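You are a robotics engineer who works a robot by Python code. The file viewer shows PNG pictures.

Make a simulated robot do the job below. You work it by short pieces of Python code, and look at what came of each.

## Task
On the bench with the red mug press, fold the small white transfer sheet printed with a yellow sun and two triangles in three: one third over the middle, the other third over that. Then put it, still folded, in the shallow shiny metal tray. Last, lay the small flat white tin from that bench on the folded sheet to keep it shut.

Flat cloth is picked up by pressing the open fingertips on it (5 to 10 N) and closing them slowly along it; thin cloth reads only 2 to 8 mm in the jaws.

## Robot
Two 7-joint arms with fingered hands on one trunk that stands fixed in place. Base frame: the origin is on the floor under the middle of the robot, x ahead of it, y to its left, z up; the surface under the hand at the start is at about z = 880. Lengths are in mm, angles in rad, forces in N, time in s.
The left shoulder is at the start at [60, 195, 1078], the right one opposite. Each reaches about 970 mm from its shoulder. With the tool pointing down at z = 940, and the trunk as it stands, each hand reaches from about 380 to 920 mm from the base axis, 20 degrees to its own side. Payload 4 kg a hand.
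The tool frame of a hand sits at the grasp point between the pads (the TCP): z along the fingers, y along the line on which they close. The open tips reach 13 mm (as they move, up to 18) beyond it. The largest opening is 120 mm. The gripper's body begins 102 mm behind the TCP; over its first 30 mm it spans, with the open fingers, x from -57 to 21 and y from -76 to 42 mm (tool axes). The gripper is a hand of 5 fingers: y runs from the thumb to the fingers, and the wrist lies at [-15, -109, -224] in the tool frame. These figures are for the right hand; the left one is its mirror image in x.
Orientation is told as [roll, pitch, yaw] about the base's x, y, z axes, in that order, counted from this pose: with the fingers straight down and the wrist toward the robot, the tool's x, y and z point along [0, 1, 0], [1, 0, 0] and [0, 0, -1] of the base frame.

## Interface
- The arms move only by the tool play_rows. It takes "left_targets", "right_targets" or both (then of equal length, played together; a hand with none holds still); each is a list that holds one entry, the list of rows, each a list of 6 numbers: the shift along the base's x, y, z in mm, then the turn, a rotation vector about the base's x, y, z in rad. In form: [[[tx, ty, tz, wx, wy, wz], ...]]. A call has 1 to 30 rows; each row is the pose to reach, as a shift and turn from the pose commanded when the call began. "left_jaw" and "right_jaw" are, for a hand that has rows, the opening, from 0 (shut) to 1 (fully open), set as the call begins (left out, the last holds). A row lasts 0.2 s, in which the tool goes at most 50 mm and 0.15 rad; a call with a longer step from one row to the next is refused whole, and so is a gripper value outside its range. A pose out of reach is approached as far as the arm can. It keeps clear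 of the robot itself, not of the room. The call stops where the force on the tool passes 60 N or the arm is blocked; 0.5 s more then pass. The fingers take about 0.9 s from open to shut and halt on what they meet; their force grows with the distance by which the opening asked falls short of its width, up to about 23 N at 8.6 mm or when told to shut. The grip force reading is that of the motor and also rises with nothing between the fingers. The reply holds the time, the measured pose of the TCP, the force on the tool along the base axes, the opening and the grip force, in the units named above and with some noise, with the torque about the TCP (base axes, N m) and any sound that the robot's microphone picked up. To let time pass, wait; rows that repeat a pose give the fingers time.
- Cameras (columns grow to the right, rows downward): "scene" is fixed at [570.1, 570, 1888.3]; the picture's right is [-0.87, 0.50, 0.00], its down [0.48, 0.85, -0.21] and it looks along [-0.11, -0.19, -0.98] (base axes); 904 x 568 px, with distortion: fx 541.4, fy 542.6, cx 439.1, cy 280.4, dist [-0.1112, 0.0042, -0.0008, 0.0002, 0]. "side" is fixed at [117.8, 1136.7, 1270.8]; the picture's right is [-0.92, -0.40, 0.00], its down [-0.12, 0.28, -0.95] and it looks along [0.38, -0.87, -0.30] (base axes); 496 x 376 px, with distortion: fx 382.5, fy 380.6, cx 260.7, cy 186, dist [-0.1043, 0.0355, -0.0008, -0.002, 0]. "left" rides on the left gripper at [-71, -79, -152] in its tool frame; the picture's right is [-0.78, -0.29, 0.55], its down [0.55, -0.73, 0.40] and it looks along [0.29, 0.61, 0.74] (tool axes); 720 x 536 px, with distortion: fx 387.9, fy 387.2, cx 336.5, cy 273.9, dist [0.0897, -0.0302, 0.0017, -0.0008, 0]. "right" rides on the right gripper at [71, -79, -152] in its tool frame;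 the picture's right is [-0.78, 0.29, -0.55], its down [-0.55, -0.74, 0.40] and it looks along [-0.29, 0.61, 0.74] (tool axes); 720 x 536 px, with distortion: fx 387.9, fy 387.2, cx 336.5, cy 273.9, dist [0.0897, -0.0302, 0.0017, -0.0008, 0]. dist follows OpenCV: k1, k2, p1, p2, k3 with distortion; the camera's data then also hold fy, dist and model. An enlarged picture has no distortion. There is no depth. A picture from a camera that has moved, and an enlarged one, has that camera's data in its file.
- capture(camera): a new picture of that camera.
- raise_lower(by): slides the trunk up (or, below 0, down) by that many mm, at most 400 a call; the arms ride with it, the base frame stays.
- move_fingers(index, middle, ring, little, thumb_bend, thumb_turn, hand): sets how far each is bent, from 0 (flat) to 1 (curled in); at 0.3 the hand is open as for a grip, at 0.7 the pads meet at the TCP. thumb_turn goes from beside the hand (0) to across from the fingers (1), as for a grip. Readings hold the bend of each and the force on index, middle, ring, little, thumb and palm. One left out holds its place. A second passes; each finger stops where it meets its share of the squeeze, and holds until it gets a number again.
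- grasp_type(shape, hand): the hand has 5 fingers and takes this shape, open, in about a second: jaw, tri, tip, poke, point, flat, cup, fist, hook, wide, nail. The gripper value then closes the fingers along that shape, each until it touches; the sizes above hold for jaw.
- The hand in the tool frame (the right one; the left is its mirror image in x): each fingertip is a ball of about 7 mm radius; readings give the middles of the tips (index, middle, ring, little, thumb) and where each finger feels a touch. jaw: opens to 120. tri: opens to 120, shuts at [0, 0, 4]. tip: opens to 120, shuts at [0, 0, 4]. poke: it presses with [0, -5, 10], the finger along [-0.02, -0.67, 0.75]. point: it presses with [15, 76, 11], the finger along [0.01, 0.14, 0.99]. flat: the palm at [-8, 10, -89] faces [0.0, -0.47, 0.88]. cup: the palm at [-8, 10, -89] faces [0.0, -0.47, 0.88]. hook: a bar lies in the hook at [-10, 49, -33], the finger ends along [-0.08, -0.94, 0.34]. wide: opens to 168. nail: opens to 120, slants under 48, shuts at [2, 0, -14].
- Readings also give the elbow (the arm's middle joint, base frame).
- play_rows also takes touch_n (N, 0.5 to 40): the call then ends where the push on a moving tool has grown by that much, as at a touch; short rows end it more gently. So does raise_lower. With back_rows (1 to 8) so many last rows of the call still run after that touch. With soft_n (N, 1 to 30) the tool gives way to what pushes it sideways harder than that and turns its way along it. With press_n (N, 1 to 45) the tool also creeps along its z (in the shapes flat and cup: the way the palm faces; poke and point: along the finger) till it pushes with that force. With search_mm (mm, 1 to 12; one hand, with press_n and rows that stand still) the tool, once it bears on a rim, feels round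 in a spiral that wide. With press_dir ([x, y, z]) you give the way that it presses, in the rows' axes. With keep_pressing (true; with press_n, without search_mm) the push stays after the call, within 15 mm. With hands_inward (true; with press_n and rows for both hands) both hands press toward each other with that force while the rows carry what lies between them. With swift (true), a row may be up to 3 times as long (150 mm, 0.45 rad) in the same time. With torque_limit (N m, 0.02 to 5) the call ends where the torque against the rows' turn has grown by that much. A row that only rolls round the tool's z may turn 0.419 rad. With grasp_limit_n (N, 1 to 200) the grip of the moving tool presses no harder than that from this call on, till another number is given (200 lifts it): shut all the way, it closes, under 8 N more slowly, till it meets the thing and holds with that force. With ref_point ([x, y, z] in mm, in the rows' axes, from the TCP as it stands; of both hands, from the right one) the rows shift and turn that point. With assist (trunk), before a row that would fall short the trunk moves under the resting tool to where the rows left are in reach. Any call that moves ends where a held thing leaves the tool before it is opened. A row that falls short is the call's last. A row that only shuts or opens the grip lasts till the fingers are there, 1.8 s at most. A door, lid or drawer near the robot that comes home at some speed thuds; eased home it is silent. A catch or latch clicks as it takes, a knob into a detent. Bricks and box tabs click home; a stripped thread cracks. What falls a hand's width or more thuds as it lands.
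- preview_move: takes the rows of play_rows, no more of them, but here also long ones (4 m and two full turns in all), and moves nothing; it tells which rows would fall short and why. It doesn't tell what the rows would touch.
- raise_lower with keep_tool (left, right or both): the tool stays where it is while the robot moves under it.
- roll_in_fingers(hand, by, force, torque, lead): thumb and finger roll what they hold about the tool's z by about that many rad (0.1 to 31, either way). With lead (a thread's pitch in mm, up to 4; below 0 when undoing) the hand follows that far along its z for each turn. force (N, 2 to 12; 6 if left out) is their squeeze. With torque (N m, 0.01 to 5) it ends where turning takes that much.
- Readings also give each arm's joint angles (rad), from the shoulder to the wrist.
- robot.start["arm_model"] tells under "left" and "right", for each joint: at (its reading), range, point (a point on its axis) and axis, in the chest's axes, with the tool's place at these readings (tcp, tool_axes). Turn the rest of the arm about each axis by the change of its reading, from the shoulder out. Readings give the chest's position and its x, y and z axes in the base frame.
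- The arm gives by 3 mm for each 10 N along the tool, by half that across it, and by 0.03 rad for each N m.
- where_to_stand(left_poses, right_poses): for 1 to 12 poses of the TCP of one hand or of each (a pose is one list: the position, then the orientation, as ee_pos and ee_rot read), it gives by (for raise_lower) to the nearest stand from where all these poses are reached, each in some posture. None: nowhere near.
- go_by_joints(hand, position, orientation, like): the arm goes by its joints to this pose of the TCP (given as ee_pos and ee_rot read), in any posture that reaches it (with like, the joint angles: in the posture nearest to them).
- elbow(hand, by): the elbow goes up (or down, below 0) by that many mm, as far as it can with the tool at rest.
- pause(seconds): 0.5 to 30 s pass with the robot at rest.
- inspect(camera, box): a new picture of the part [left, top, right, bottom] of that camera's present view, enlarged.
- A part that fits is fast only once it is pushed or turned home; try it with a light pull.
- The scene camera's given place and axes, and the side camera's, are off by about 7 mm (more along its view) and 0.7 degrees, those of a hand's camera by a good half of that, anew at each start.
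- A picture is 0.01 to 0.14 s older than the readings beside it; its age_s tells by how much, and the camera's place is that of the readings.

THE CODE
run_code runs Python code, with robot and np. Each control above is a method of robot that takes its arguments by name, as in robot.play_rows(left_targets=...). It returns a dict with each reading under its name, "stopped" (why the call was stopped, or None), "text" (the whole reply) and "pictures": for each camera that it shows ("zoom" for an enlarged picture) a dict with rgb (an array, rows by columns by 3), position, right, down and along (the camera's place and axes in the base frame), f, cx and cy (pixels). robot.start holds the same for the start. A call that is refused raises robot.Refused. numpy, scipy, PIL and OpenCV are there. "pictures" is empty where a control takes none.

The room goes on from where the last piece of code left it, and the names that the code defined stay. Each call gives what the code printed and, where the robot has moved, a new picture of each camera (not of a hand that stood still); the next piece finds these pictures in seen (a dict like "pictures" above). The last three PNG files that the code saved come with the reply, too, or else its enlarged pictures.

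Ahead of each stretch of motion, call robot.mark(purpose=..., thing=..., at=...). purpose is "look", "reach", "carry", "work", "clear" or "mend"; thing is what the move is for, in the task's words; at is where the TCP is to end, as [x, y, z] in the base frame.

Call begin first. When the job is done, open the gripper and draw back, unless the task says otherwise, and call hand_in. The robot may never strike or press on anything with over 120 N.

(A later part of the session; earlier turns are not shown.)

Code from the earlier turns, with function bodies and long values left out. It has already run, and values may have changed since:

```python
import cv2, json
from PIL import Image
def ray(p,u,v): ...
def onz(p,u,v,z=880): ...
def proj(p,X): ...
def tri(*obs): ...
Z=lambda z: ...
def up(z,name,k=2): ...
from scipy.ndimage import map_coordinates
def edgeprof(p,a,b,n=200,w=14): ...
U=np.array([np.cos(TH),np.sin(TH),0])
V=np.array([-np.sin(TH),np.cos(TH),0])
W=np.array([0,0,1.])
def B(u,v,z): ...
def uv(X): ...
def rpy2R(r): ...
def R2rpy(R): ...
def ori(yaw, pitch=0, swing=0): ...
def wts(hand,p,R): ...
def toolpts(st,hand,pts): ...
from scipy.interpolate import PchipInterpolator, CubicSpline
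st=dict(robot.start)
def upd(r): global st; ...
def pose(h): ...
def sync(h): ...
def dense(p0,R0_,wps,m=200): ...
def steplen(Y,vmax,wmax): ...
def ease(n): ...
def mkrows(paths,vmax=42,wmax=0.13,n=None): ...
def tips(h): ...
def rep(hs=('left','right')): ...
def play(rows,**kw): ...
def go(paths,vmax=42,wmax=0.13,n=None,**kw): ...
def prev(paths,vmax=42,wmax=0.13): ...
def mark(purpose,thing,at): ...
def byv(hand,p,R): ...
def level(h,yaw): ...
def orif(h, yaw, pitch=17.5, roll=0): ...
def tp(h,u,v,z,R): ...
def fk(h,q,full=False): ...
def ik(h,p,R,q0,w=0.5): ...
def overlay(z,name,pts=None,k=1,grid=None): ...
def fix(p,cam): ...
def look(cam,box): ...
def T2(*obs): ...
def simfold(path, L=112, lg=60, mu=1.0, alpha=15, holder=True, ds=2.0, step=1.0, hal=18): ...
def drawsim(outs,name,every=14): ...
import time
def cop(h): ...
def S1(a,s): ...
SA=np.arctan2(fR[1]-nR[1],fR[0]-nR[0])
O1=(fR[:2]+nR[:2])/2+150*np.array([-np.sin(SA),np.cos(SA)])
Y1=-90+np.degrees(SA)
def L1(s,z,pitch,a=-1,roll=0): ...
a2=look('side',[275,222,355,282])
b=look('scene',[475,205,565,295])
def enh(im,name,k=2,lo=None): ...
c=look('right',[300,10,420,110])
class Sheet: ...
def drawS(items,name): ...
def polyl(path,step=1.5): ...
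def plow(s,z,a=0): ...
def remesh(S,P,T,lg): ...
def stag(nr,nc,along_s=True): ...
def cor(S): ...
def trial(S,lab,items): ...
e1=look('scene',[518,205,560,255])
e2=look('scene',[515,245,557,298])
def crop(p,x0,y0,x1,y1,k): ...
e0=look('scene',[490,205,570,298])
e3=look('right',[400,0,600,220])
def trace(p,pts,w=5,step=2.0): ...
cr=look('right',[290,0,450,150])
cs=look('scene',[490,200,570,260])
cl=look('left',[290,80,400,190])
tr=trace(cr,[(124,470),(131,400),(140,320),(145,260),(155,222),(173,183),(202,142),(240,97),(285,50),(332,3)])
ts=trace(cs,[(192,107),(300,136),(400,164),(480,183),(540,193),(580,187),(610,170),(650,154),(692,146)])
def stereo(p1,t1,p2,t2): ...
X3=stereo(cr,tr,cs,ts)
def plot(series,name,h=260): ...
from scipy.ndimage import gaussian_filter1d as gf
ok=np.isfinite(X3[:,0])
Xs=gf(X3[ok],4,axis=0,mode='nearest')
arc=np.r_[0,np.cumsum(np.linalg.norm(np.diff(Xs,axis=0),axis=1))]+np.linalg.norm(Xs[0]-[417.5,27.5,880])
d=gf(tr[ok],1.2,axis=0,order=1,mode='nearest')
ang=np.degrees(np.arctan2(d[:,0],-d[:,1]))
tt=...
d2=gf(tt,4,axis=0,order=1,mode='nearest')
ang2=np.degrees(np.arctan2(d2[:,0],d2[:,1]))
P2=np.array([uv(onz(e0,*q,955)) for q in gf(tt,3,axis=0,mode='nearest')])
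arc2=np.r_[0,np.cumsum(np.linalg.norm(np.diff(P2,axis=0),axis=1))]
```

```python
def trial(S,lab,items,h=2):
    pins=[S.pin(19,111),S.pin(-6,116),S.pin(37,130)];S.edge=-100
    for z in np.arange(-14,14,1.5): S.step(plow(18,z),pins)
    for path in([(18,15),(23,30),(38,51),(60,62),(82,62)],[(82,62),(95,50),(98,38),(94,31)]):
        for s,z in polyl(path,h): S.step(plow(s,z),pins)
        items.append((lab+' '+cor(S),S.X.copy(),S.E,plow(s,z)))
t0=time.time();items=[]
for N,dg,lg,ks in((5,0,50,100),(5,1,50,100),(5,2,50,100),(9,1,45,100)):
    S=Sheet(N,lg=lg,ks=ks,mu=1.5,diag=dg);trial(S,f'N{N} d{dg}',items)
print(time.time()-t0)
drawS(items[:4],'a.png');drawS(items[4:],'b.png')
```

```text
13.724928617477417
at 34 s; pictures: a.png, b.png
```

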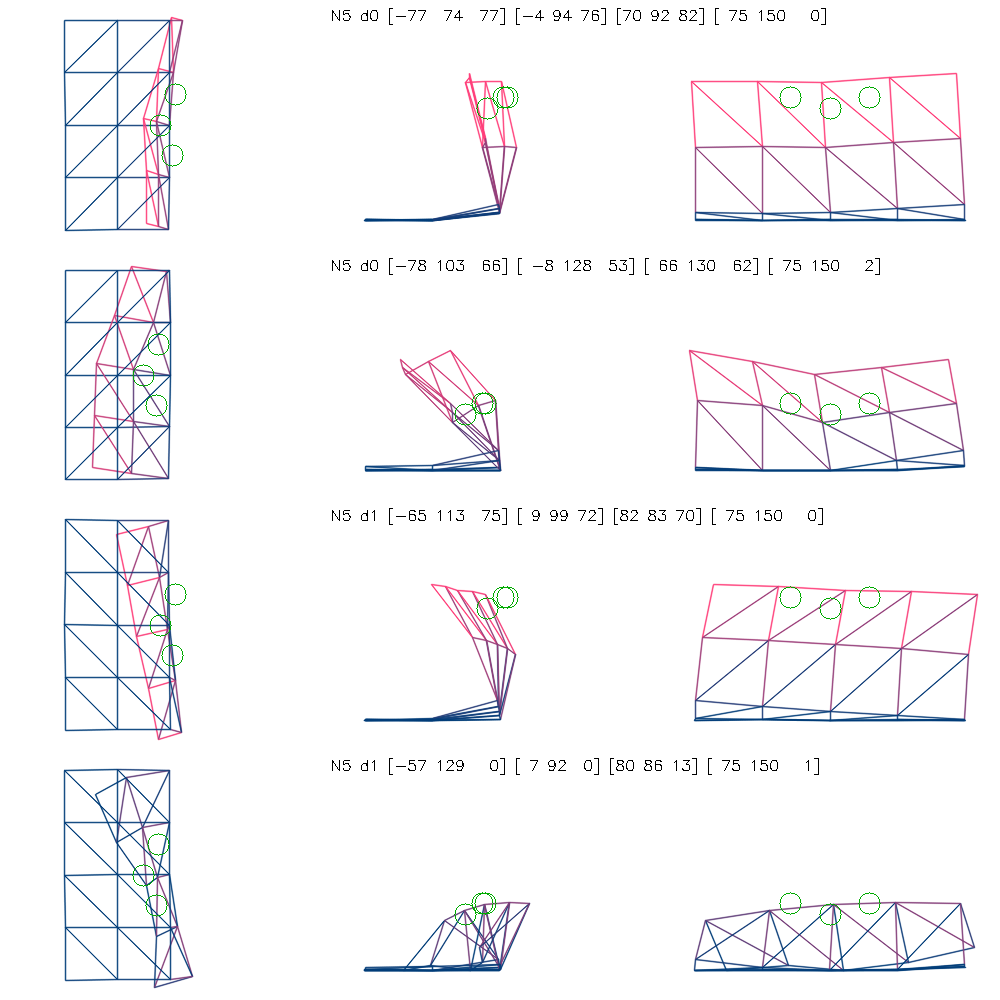

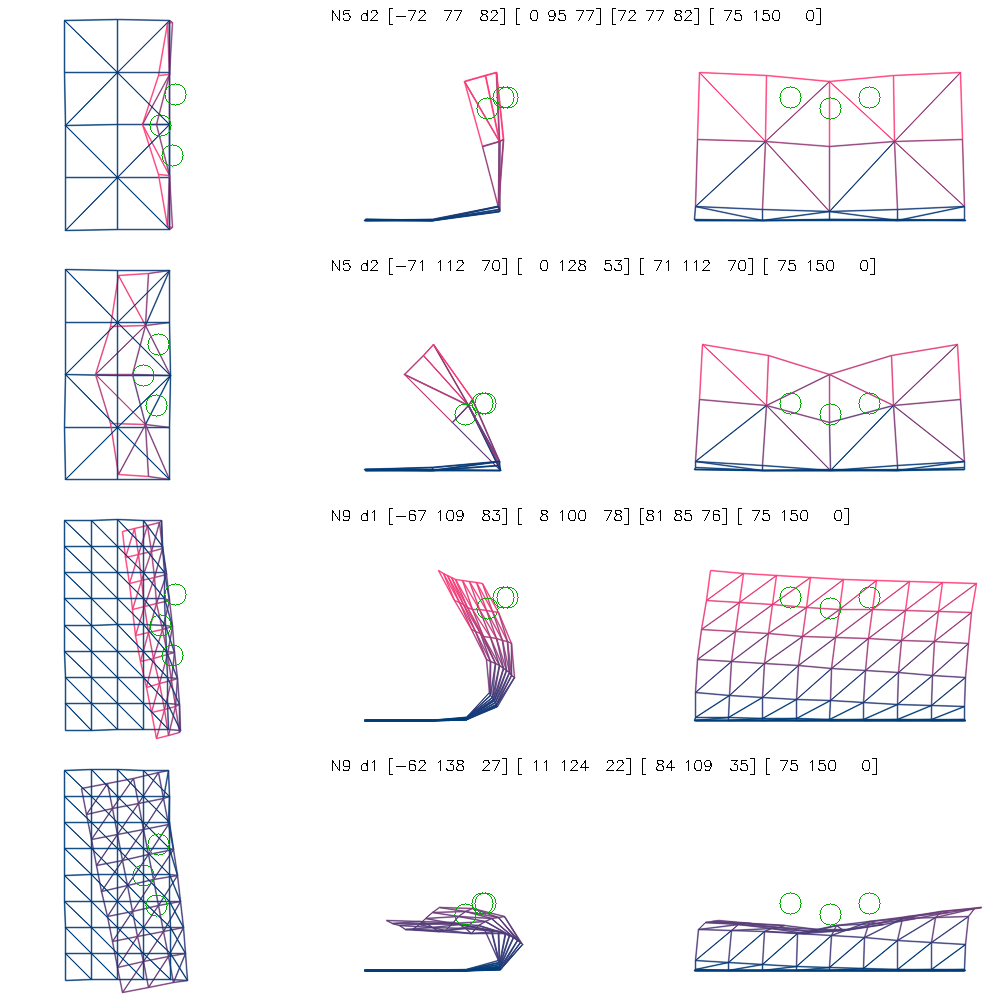

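```python
class Sheet2(Sheet):
    law=None
    def hinge(S,X,jac=True):
        if S.law is None or S.raw: return Sheet.hinge(S,X,jac)
        if not jac: return S.law(Sheet.hinge(S,X,False))[0]
        th,J=Sheet.hinge(S,X);r,d=S.law(th);return r,J*d[:,None,None]
    raw=False
    def step(S,*a,**k):
        Sheet.step(S,*a,**k);S.raw=True;S.thp=0*S.thp;S.thp=Sheet.hinge(S,S.X,False);S.raw=False
quart=lambda t:(np.clip(t*np.sqrt(t*t+.003)*1.0,-2.99,2.99),(2*t*t+.003)/np.sqrt(t*t+.003))
soft=lambda t:(2*np.sin(t/2),np.cos(t/2))
t0=time.time();items=[]
for N,dg,lg,ks,law,nm in((9,0,90,100,quart,'quart'),(9,2,90,1,quart,'quart soft'),(9,0,45,100,soft,'sin'),(5,2,80,1,quart,'quart')):
    S=Sheet2(N,lg=lg,ks=ks,mu=2,diag=dg);S.kc=min(30,ks*3);S.law=law;trial(S,f'N{N} d{dg} {nm}',items)
print(time.time()-t0)
drawS(items[:4],'a.png');drawS(items[4:],'b.png')
```

```text
23.64346432685852
at 34 s; pictures: a.png, b.png
```

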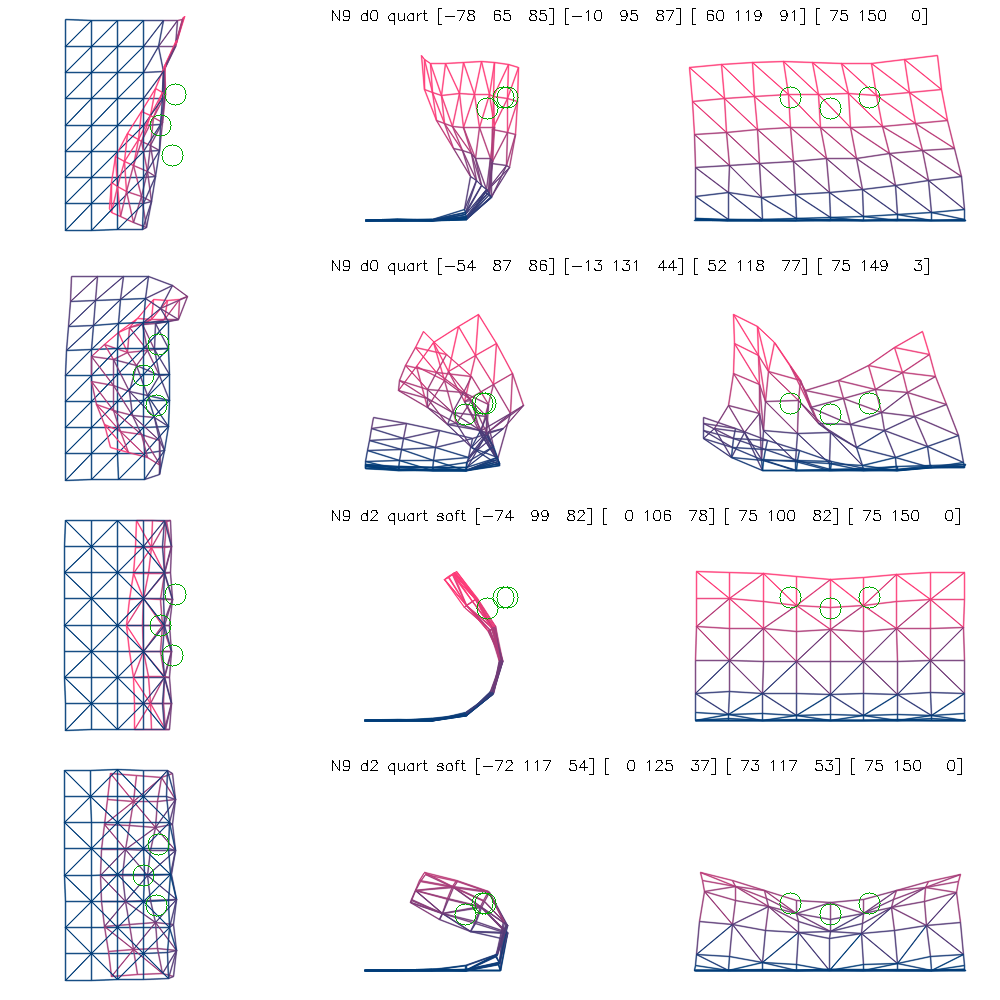

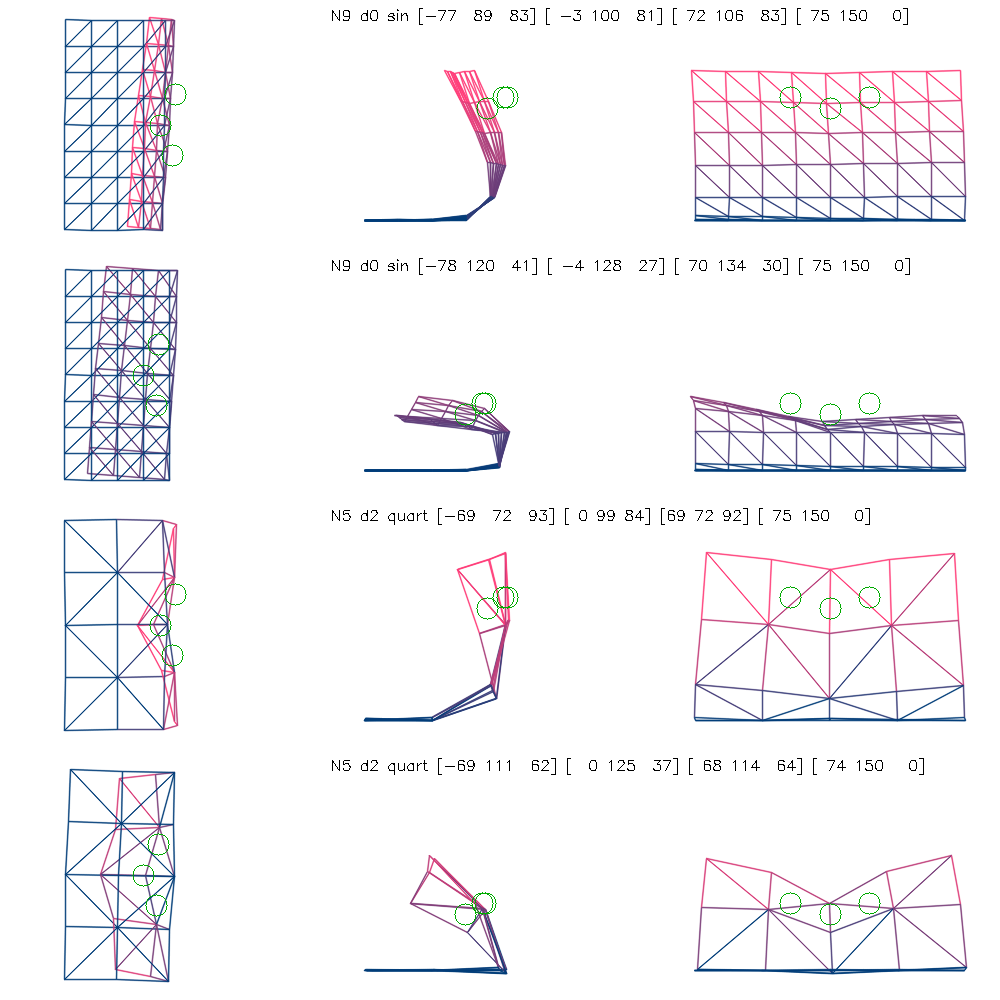

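```python
def trial2(S,lab,items,pl,paths,pins=None,h=1.5,show=None):
    pins=pins or [S.pin(19,111),S.pin(-6,116),S.pin(37,130)];S.edge=-100
    for z in np.arange(-14,14,1.5): S.step(pl(paths[0][0][0],z),pins)
    for k,path in enumerate(paths):
        for s,z in polyl(path,h): S.step(pl(s,z),pins)
        if show is None or k in show: items.append((lab+' '+cor(S),S.X.copy(),S.E,pl(s,z)))
horns=lambda s,z:[(-36,s,z,8),(36,s,z,8)]
PATHS=[[(18,15),(23,30),(38,51),(60,62),(82,62)],[(82,62),(95,50),(98,38),(94,29)],[(94,29),(84,20),(72,12)]]
t0=time.time();items=[]
for pl,nm in((plow,'one'),(horns,'horns')):
    S=Sheet2(9,lg=90,ks=100,mu=2,diag=0);S.kc=10;S.law=quart;trial2(S,'N9 quart '+nm,items,pl,PATHS,show=(1,2))
S=Sheet(7,lg=45,ks=100,mu=2);S.kc=10;remesh(S,*stag(9,9),45);trial2(S,'stag horns',items,horns,PATHS,show=(1,2))
S=Sheet2(5,lg=80,ks=100,mu=2,diag=0);S.kc=10;S.law=quart;trial2(S,'N5 quart horns',items,horns,PATHS,show=(1,2))
print(time.time()-t0)
drawS(items[:4],'a.png');drawS(items[4:],'b.png')
```

```text
37.05765128135681
at 34 s; pictures: a.png, b.png
```

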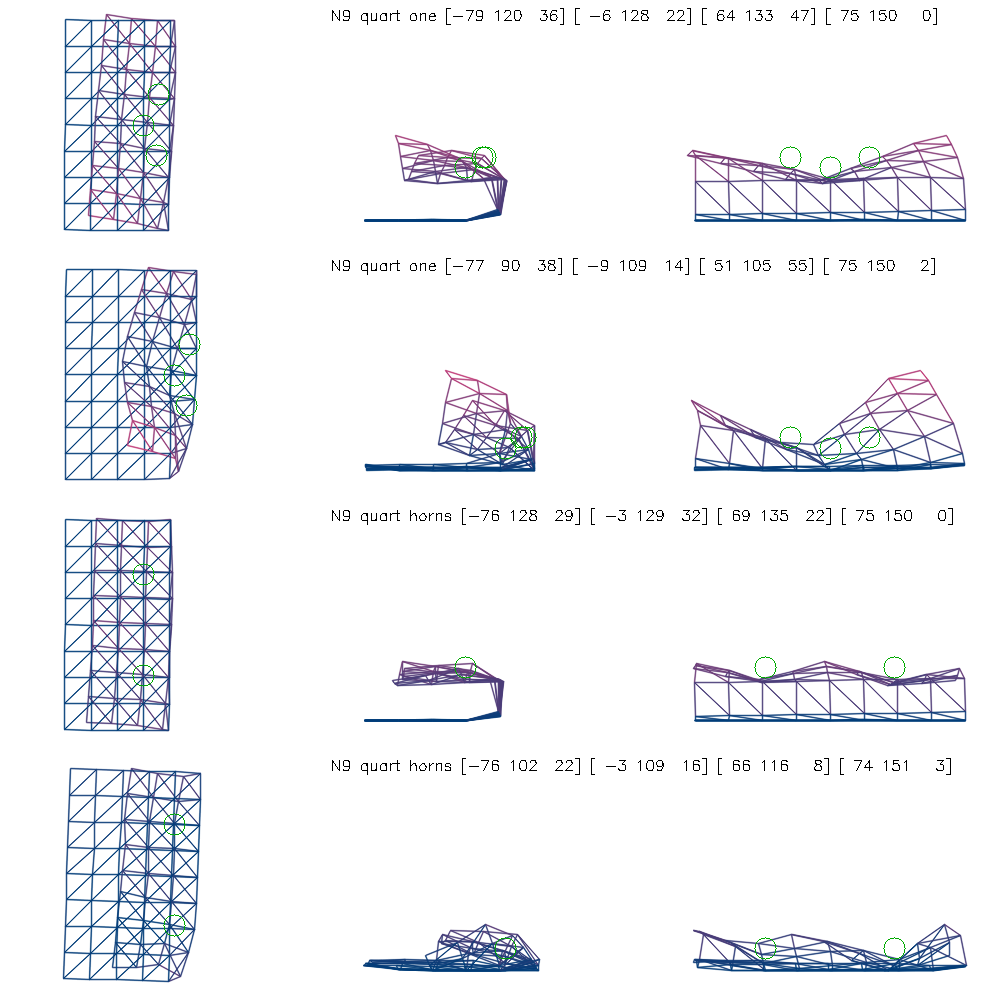

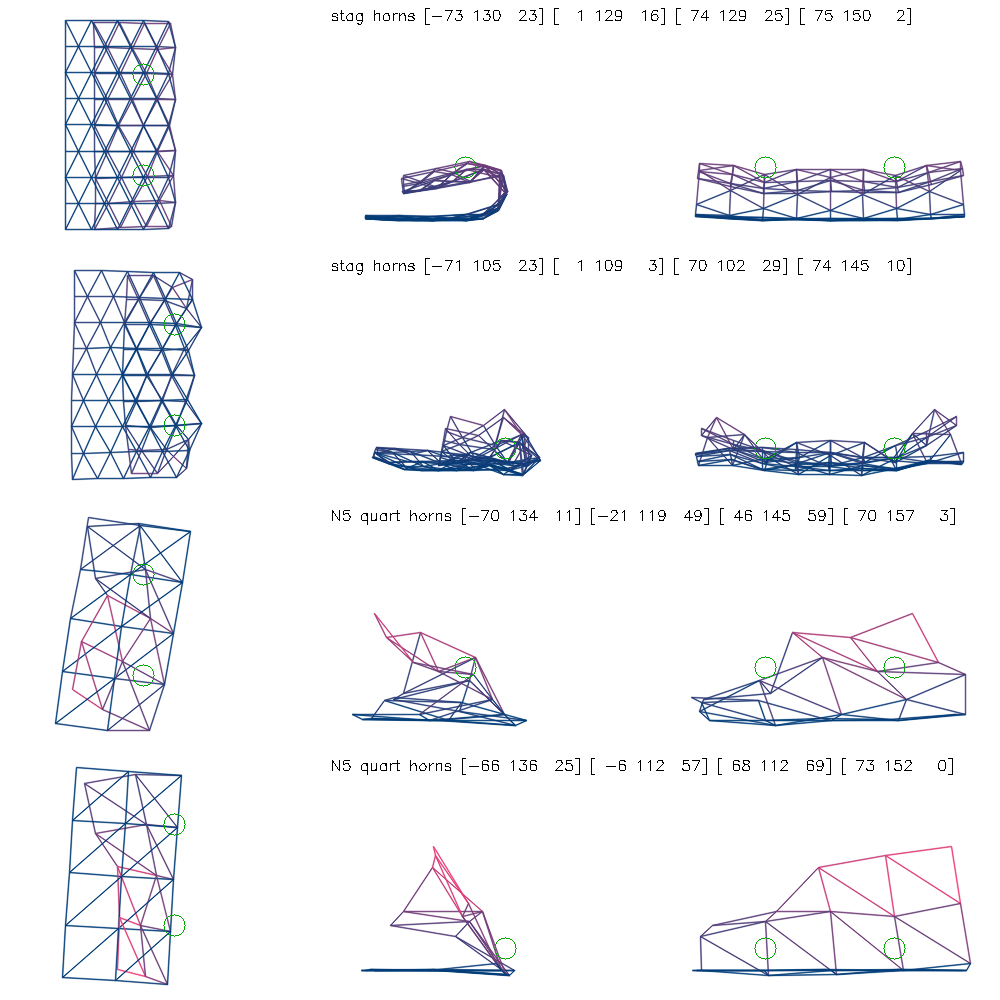

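```python
def sframe():
    A=np.cos(SA)*U+np.sin(SA)*V;Sd=np.sin(SA)*U-np.cos(SA)*V;return A,Sd
def asz(X):
    q=uv(X);d=q[:2]-O1;return np.array([d@[np.cos(SA),np.sin(SA)],d@[np.sin(SA),-np.cos(SA)],q[2]-880.5])
def hornpose(h,a,s,z,al,T=None):
    T=np.array(T if T is not None else HT[h],float);A,Sd=sframe();sg=1 if h=='left' else -1
    e1=T[1]-T[0];e1/=np.linalg.norm(e1);f=np.array([0,.883,.469]);e2=f-(f@e1)*e1;e2/=np.linalg.norm(e2)
    w2=sg*Sd*np.cos(np.radians(al))-W*np.sin(np.radians(al))
    R=np.c_[A,w2,np.cross(A,w2)]@np.c_[e1,e2,np.cross(e1,e2)].T
    return B(*S1(a,s),880.5+z)-R@T.mean(0),R
HT={'left':[st['left_fingertips'][0],st['left_fingertips'][3]]};print(HT)
ql=np.array(st['left_joint angles'])
for a,s,z,al in[(0,47,52,8),(0,84,62,30),(0,98,40,40),(0,68,9,40),(0,68,9,45)]:
    p,R=hornpose('left',a,s,z,al);q,e=ik('left',p,R,ql);print(al,np.round(q,2).tolist(),round(e,1))
    print('  ',*[asz(p+R@np.array(t)) for t in st['left_fingertips']],'knuck',asz(p+R@[28,25,-14]),asz(p+R@[11,25,-14]),'cam',asz(p+R@[-71,-79,-152]))
prev({'left':[hornpose('left',0,47,52,8),hornpose('left',0,84,62,30),hornpose('left',0,98,40,40),hornpose('left',0,68,9,42)]},vmax=12)
```

```text
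{'left': [[-12.0, 117.1, -26.2], [56.5, 94.6, -39.5]]}
8 [-0.84, -1.0, -1.53, 1.84, -0.33, 1.5, -1.75] 0.0
   [-36.7  47.   52. ] [-19.7  66.9  47.5] [ 4.2 65.3 48.4] [36.7 47.  52. ] [-51.5 -10.3  65.1] knuck [ 26.8 -16.8   5.8] [ 10.9 -22.8   6.9] cam [  -8.8 -185.7  105. ]
30 [-0.79, -0.66, -1.42, 2.02, -0.35, 1.33, -1.56] 0.0
   [-36.7  84.   62. ] [-19.7 100.7  50.4] [ 4.2 99.6 51.8] [36.7 84.  62. ] [-51.5  35.8  95.6] knuck [26.8  7.5 43. ] [10.9  2.4 46.3] cam [  -8.8 -111.9  198.4]
40 [-0.84, -0.53, -1.43, 2.1, -0.4, 1.24, -1.44] 0.0
   [-36.7  98.   40. ] [-19.7 112.5  25.7] [  4.2 111.6  27.2] [36.7 98.  40. ] [-51.5  56.4  81.5] knuck [26.8 19.4 34.6] [10.9 14.9 38.7] cam [ -8.8 -71.3 208.3]
40 [-0.86, -0.61, -1.52, 2.09, -0.5, 1.24, -1.46] 0.0
   [-36.7  68.    9. ] [-19.7  82.5  -5.3] [ 4.2 81.6 -3.8] [36.7 68.   9. ] [-51.5  26.4  50.5] knuck [ 26.8 -10.6   3.6] [ 10.9 -15.1   7.7] cam [  -8.8 -101.3  177.3]
45 [-0.87, -0.54, -1.51, 2.12, -0.51, 1.22, -1.41] 0.0
   [-36.7  68.    9. ] [-19.7  81.1  -6.5] [ 4.2 80.4 -4.9] [36.7 68.   9. ] [-51.5  30.1  54. ] knuck [ 26.8 -10.8  10.5] [ 10.9 -14.9  15. ] cam [ -8.8 -86.  191.4]
16 every row is in reach
left fingertips at the last pose, as now bent (base frame): [[249.0, 400.0, 889.0], [271.0, 402.0, 875.0], [288.0, 419.0, 877.0], [303.0, 450.0, 890.0], [212.0, 420.0, 932.0]]
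at 34 s; pictures: scene, side
```

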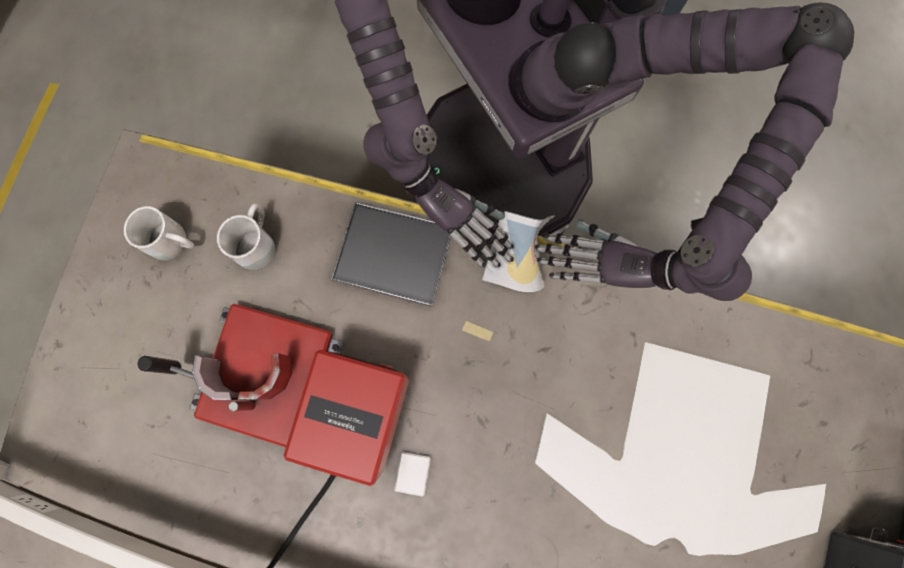

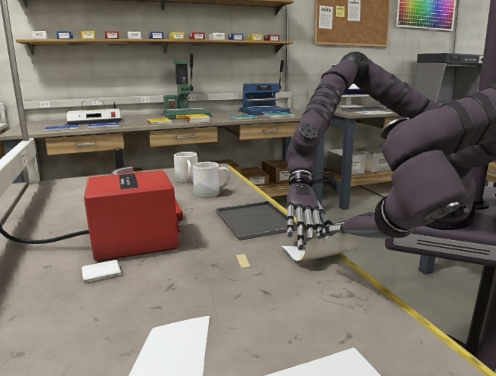

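```python
wp=[hornpose('left',0,47,56,38)]
print(*[asz(wp[0][0]+wp[0][1]@np.array(t)) for t in st['left_fingertips']])
mark('mend','transfer sheet',wp[-1][0])
go({'left':wp},vmax=12,wmax=0.07)
rep()
def views(box_s=[265,195,385,285],box_t=[470,195,590,305],hand='right',box_h=[230,0,530,225]):
    global a,b,c
    a=look('side',box_s);overlay(a,'a.png',k=2,pts=[])
    b=look('scene',box_t);overlay(b,'b.png',pts=[])
    c=look(hand,box_h);overlay(c,'c.png',pts=[])
views()
```

```text
[-36.7  47.   56. ] [-19.7  61.9  42.2] [ 4.2 61.  43.7] [36.7 47.  56. ] [-51.5   3.9  96. ]
t 36.2 stopped None
left uvz [508.4 239.  925.1] rot [-0.237, 0.131, -1.145] F [0.7 1.4 2.8] open 114.0 ff [0.1, 0.0, 0.0, 0.1, 0.0, 0.0]
   tips [[461.1, 129.2, 937.2], [478.2, 112.9, 924.2], [501.6, 112.4, 926.3], [534.3, 125.5, 937.7], [448.3, 172.9, 977.5]]
right uvz [475.7 -52.5 842.6] rot [-0.161, -0.199, 2.094] F [-0.4 -0.6  6.4] open 45.3 ff [0.0, 0.0, 0.0, 0.1, 0.0, 0.0]
   tips [[488.5, 57.2, 889.0], [513.3, 61.7, 886.9], [531.4, 42.0, 887.4], [545.4, 14.6, 908.6], [440.9, 24.7, 901.2]]
at 36 s; pictures: scene, left, side, a.png, b.png, c.png
```

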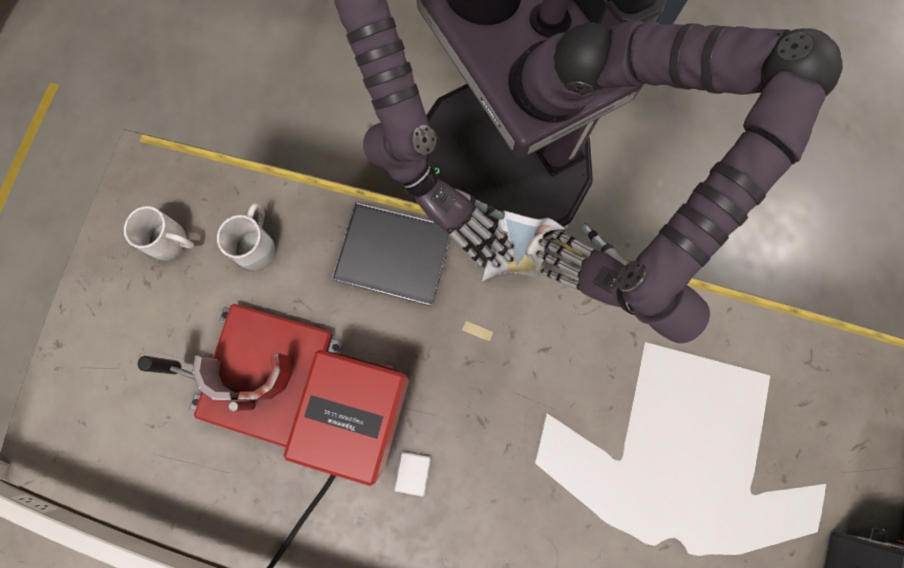

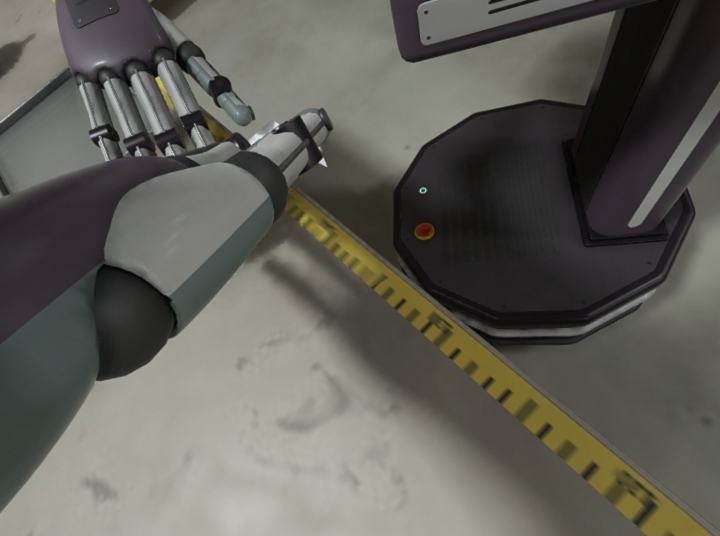

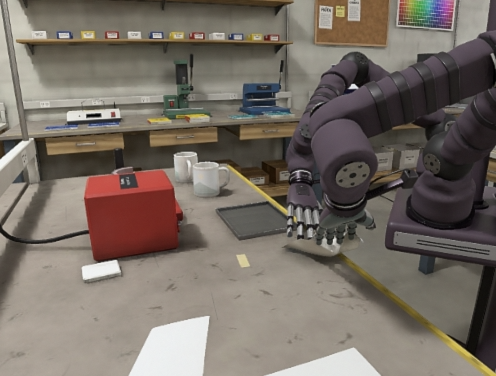

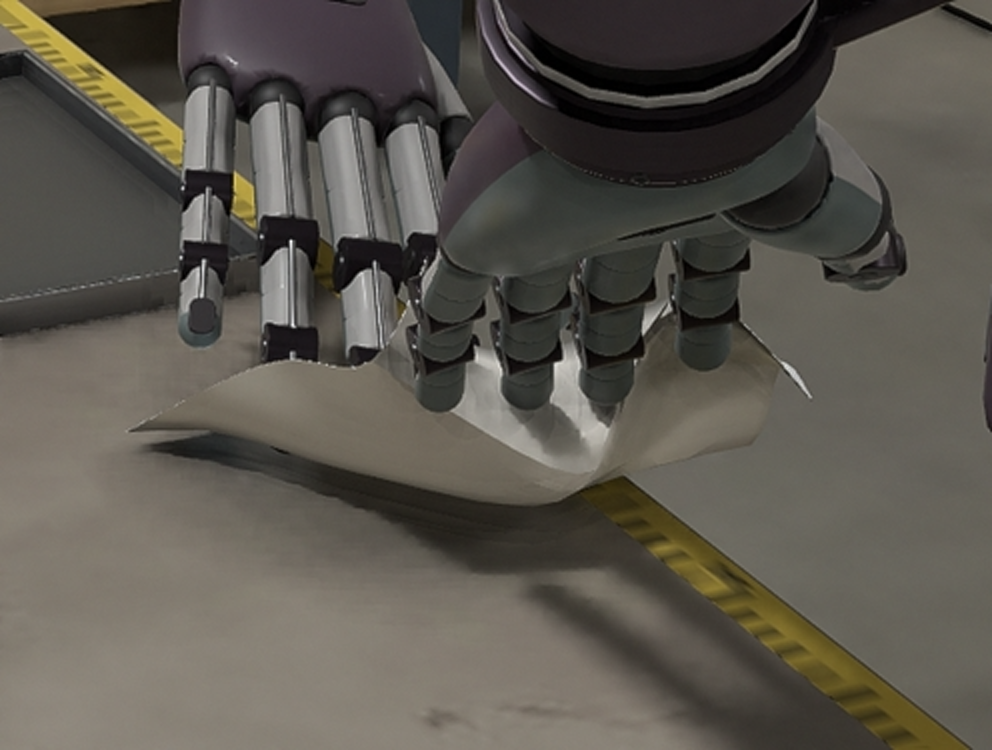

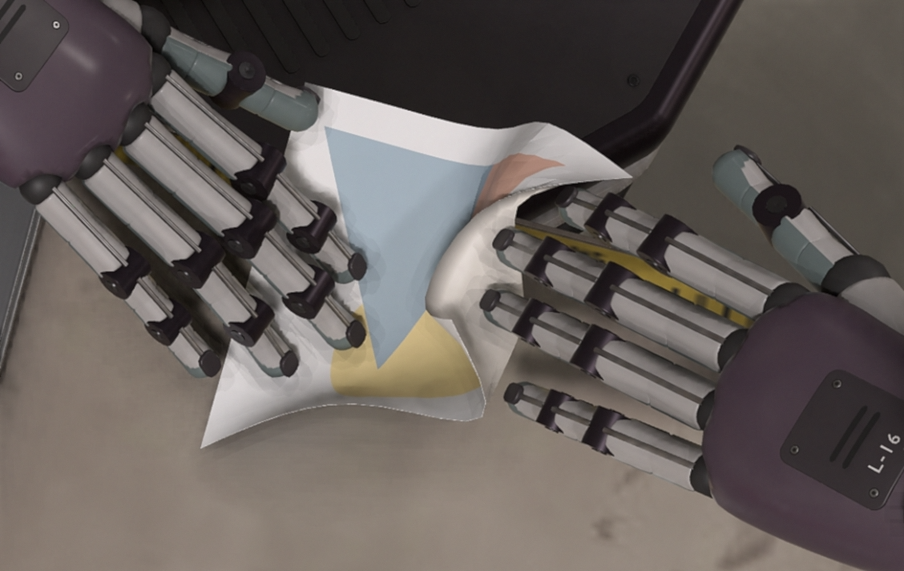

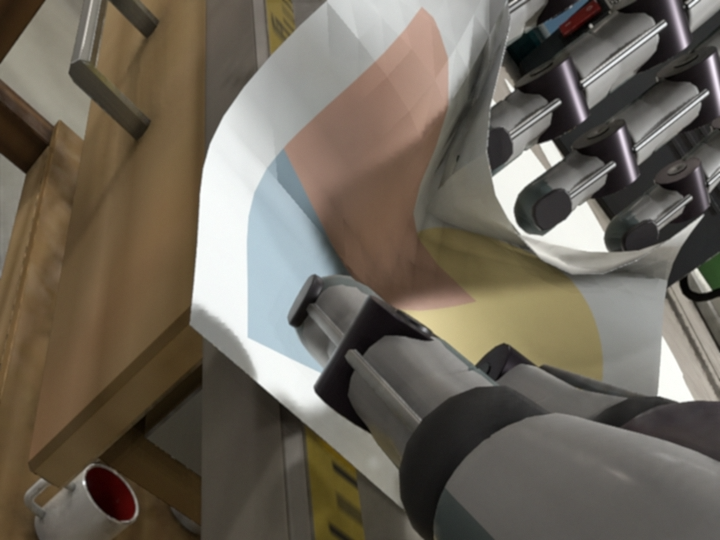

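```python
wp=[tp('left',*S1(-10,48),880.5+52,orif('left',Y1-9,0,-8)),L1(32,42,8,a=-2),L1(20,24,13,roll=1),L1(18,14,15,roll=2)]
mark('mend','transfer sheet',wp[-1][0])
go({'left':wp},vmax=13,wmax=0.09)
rep()
views([260,205,400,310],[470,195,600,315])
```

```text
t 39.3 stopped None
left uvz [494.8 274.4 844.4] rot [0.036, -0.257, -0.841] F [ 0.3 -0.3  0.8] open 114.0 ff [0.0, 0.0, 0.0, 0.0, 0.1, 0.0]
   tips [[475.9, 168.7, 898.3], [497.1, 155.3, 897.2], [521.5, 166.6, 894.2], [545.2, 190.6, 908.6], [442.8, 217.3, 913.5]]
right uvz [475.5 -52.5 842.7] rot [-0.161, -0.196, 2.092] F [-0.4 -0.8  7.6] open 45.3 ff [0.0, 0.0, 0.0, 0.1, 0.0, 0.1]
   tips [[488.6, 57.3, 888.7], [513.4, 61.8, 886.6], [531.5, 42.0, 887.2], [545.5, 14.6, 908.5], [440.9, 25.0, 901.1]]
at 40 s; pictures: scene, left, side, a.png, b.png, c.png
```

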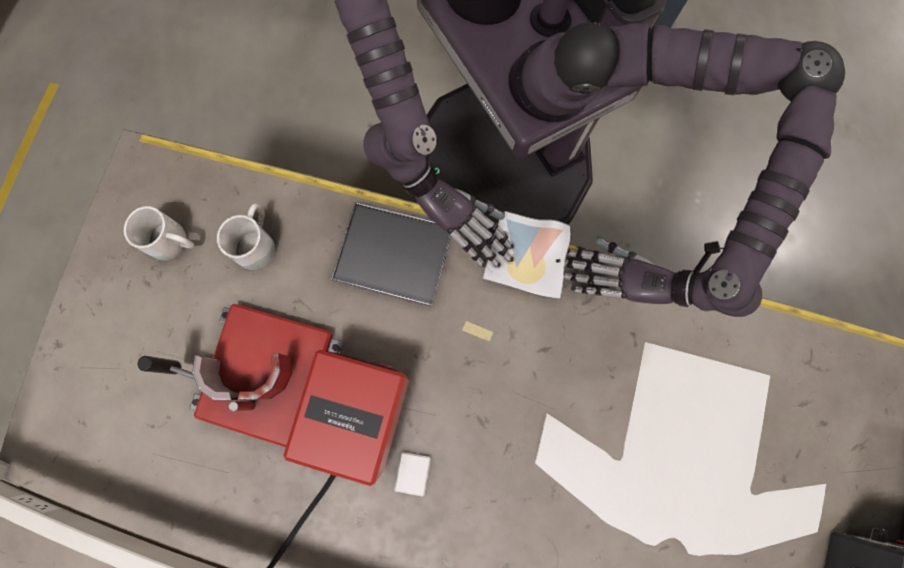

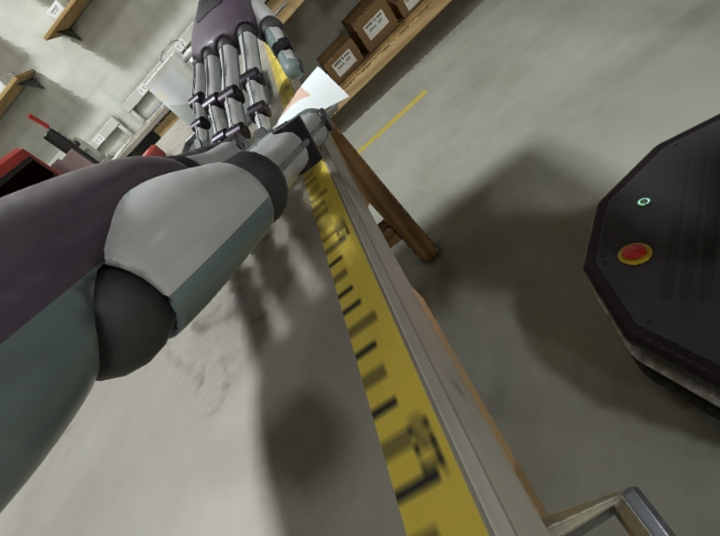

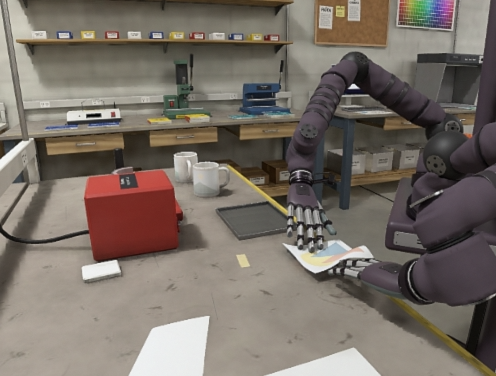

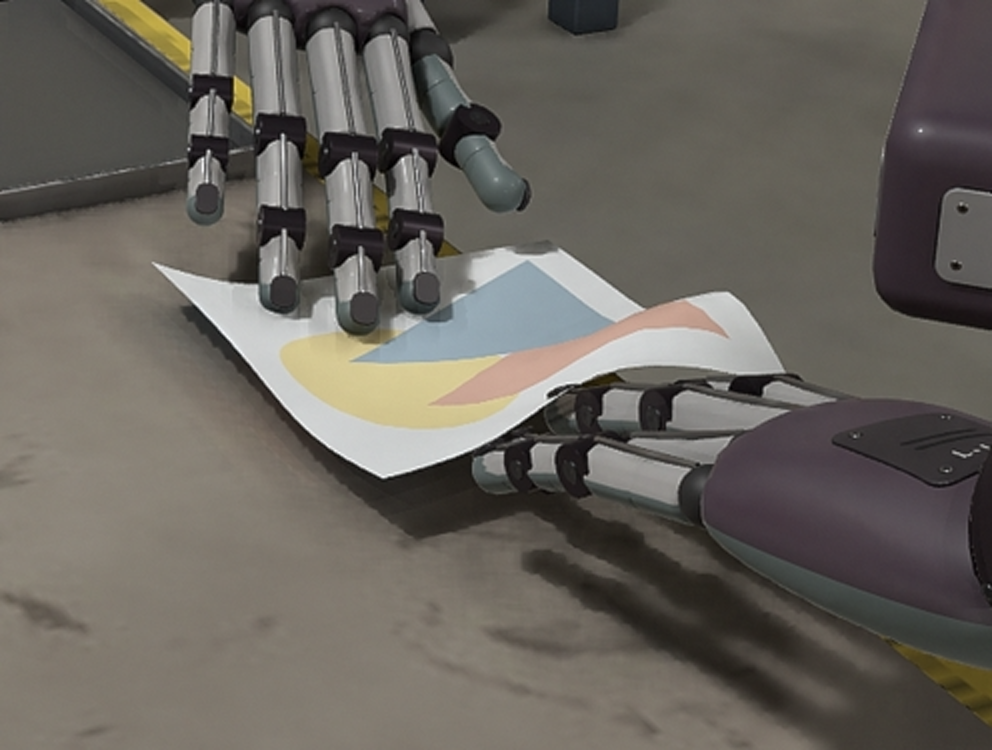

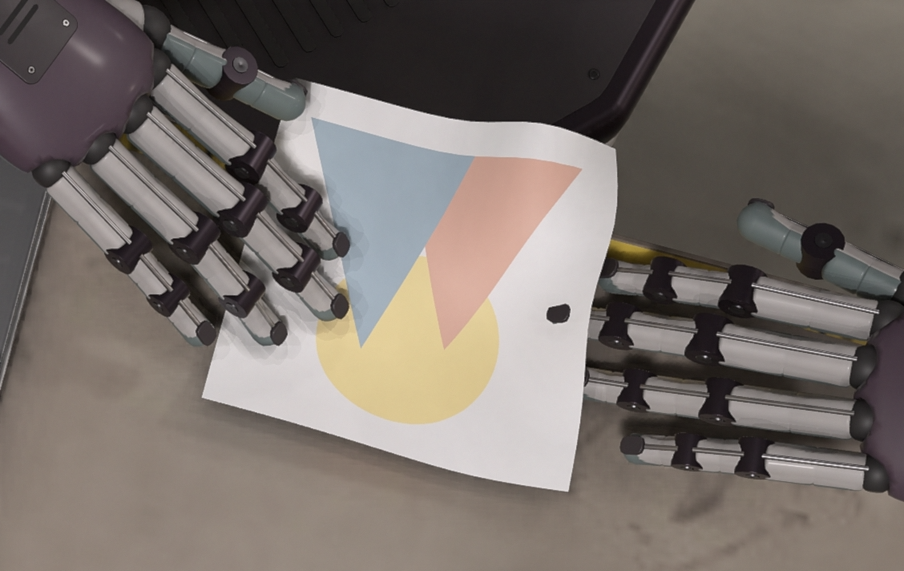

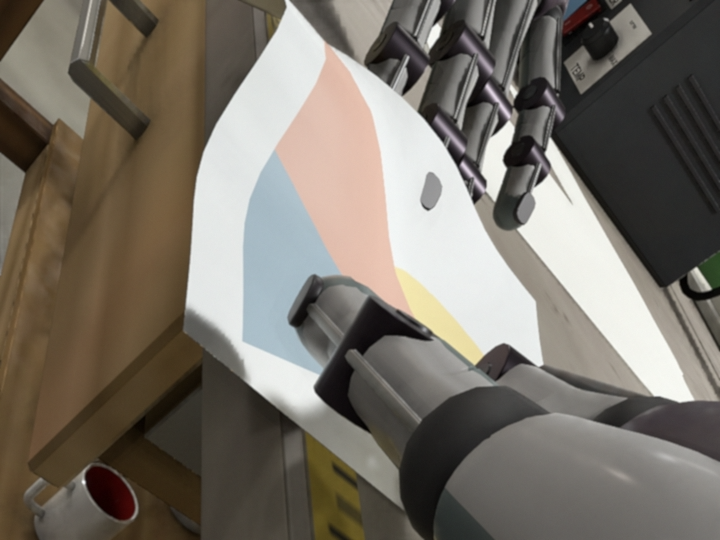

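```python
a=look('side',[315,245,375,290]);overlay(a,'a.png',k=2)
b=look('scene',[535,240,590,285]);overlay(b,'b.png')
c=look('right',[375,45,455,110]);overlay(c,'c.png')
print(st['left_bend'],st['left_fingertips'])
```

```text
[0.0, 0.0, 0.01, 0.0, 0.33, 0.0] [[-12.0, 116.8, -25.5], [9.7, 128.3, -20.5], [33.4, 115.4, -20.0], [56.5, 94.6, -39.5], [-46.8, 75.5, -53.3]]
at 40 s; pictures: a.png, b.png, c.png
```

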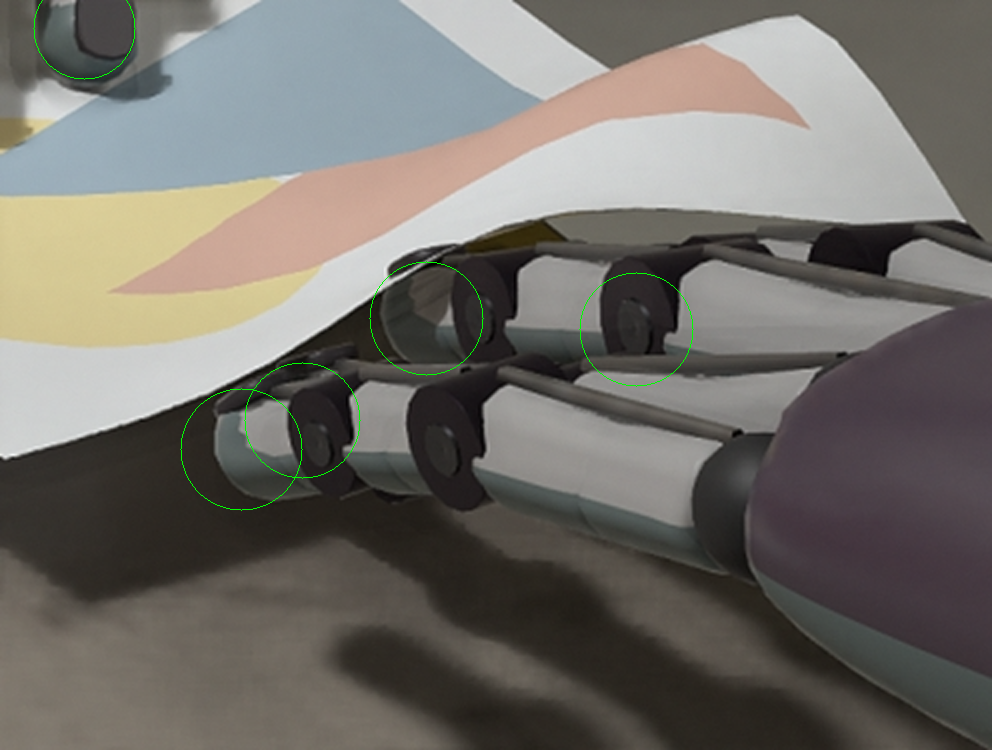

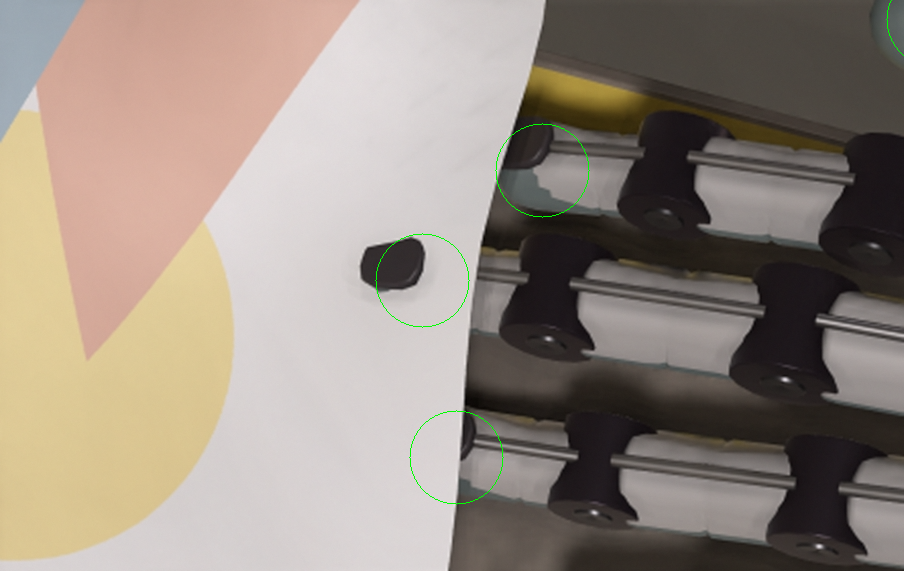

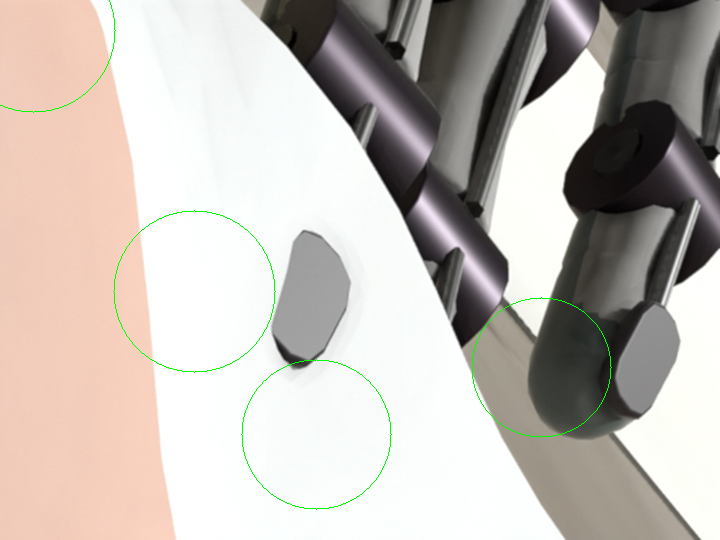

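```python
wp=[L1(2,12,15,roll=2),L1(-16,12,15,roll=2)]
mark('mend','transfer sheet',wp[-1][0])
go({'left':wp},vmax=5,touch_n=3)
rep()
views([260,205,400,310],[470,195,600,315])
```

```text
t 41.8 stopped None
left uvz [496.  308.3 840.4] rot [0.036, -0.259, -0.841] F [-0.4 -0.4 -0.3] open 114.0 ff [0.1, 0.0, 0.1, 0.0, 0.0, 0.1]
   tips [[477.2, 202.7, 894.5], [498.3, 189.3, 893.4], [522.7, 200.5, 890.4], [546.4, 224.6, 904.8], [444.0, 251.3, 909.6]]
right uvz [475.5 -52.4 842.7] rot [-0.161, -0.196, 2.092] F [0.4 0.  6.6] open 45.3 ff [0.0, 0.1, 0.1, 0.1, 0.0, 0.0]
   tips [[488.6, 57.4, 888.7], [513.4, 61.9, 886.6], [531.5, 42.1, 887.2], [545.5, 14.7, 908.5], [440.9, 25.1, 901.1]]
at 42 s; pictures: scene, left, side, a.png, b.png, c.png
```

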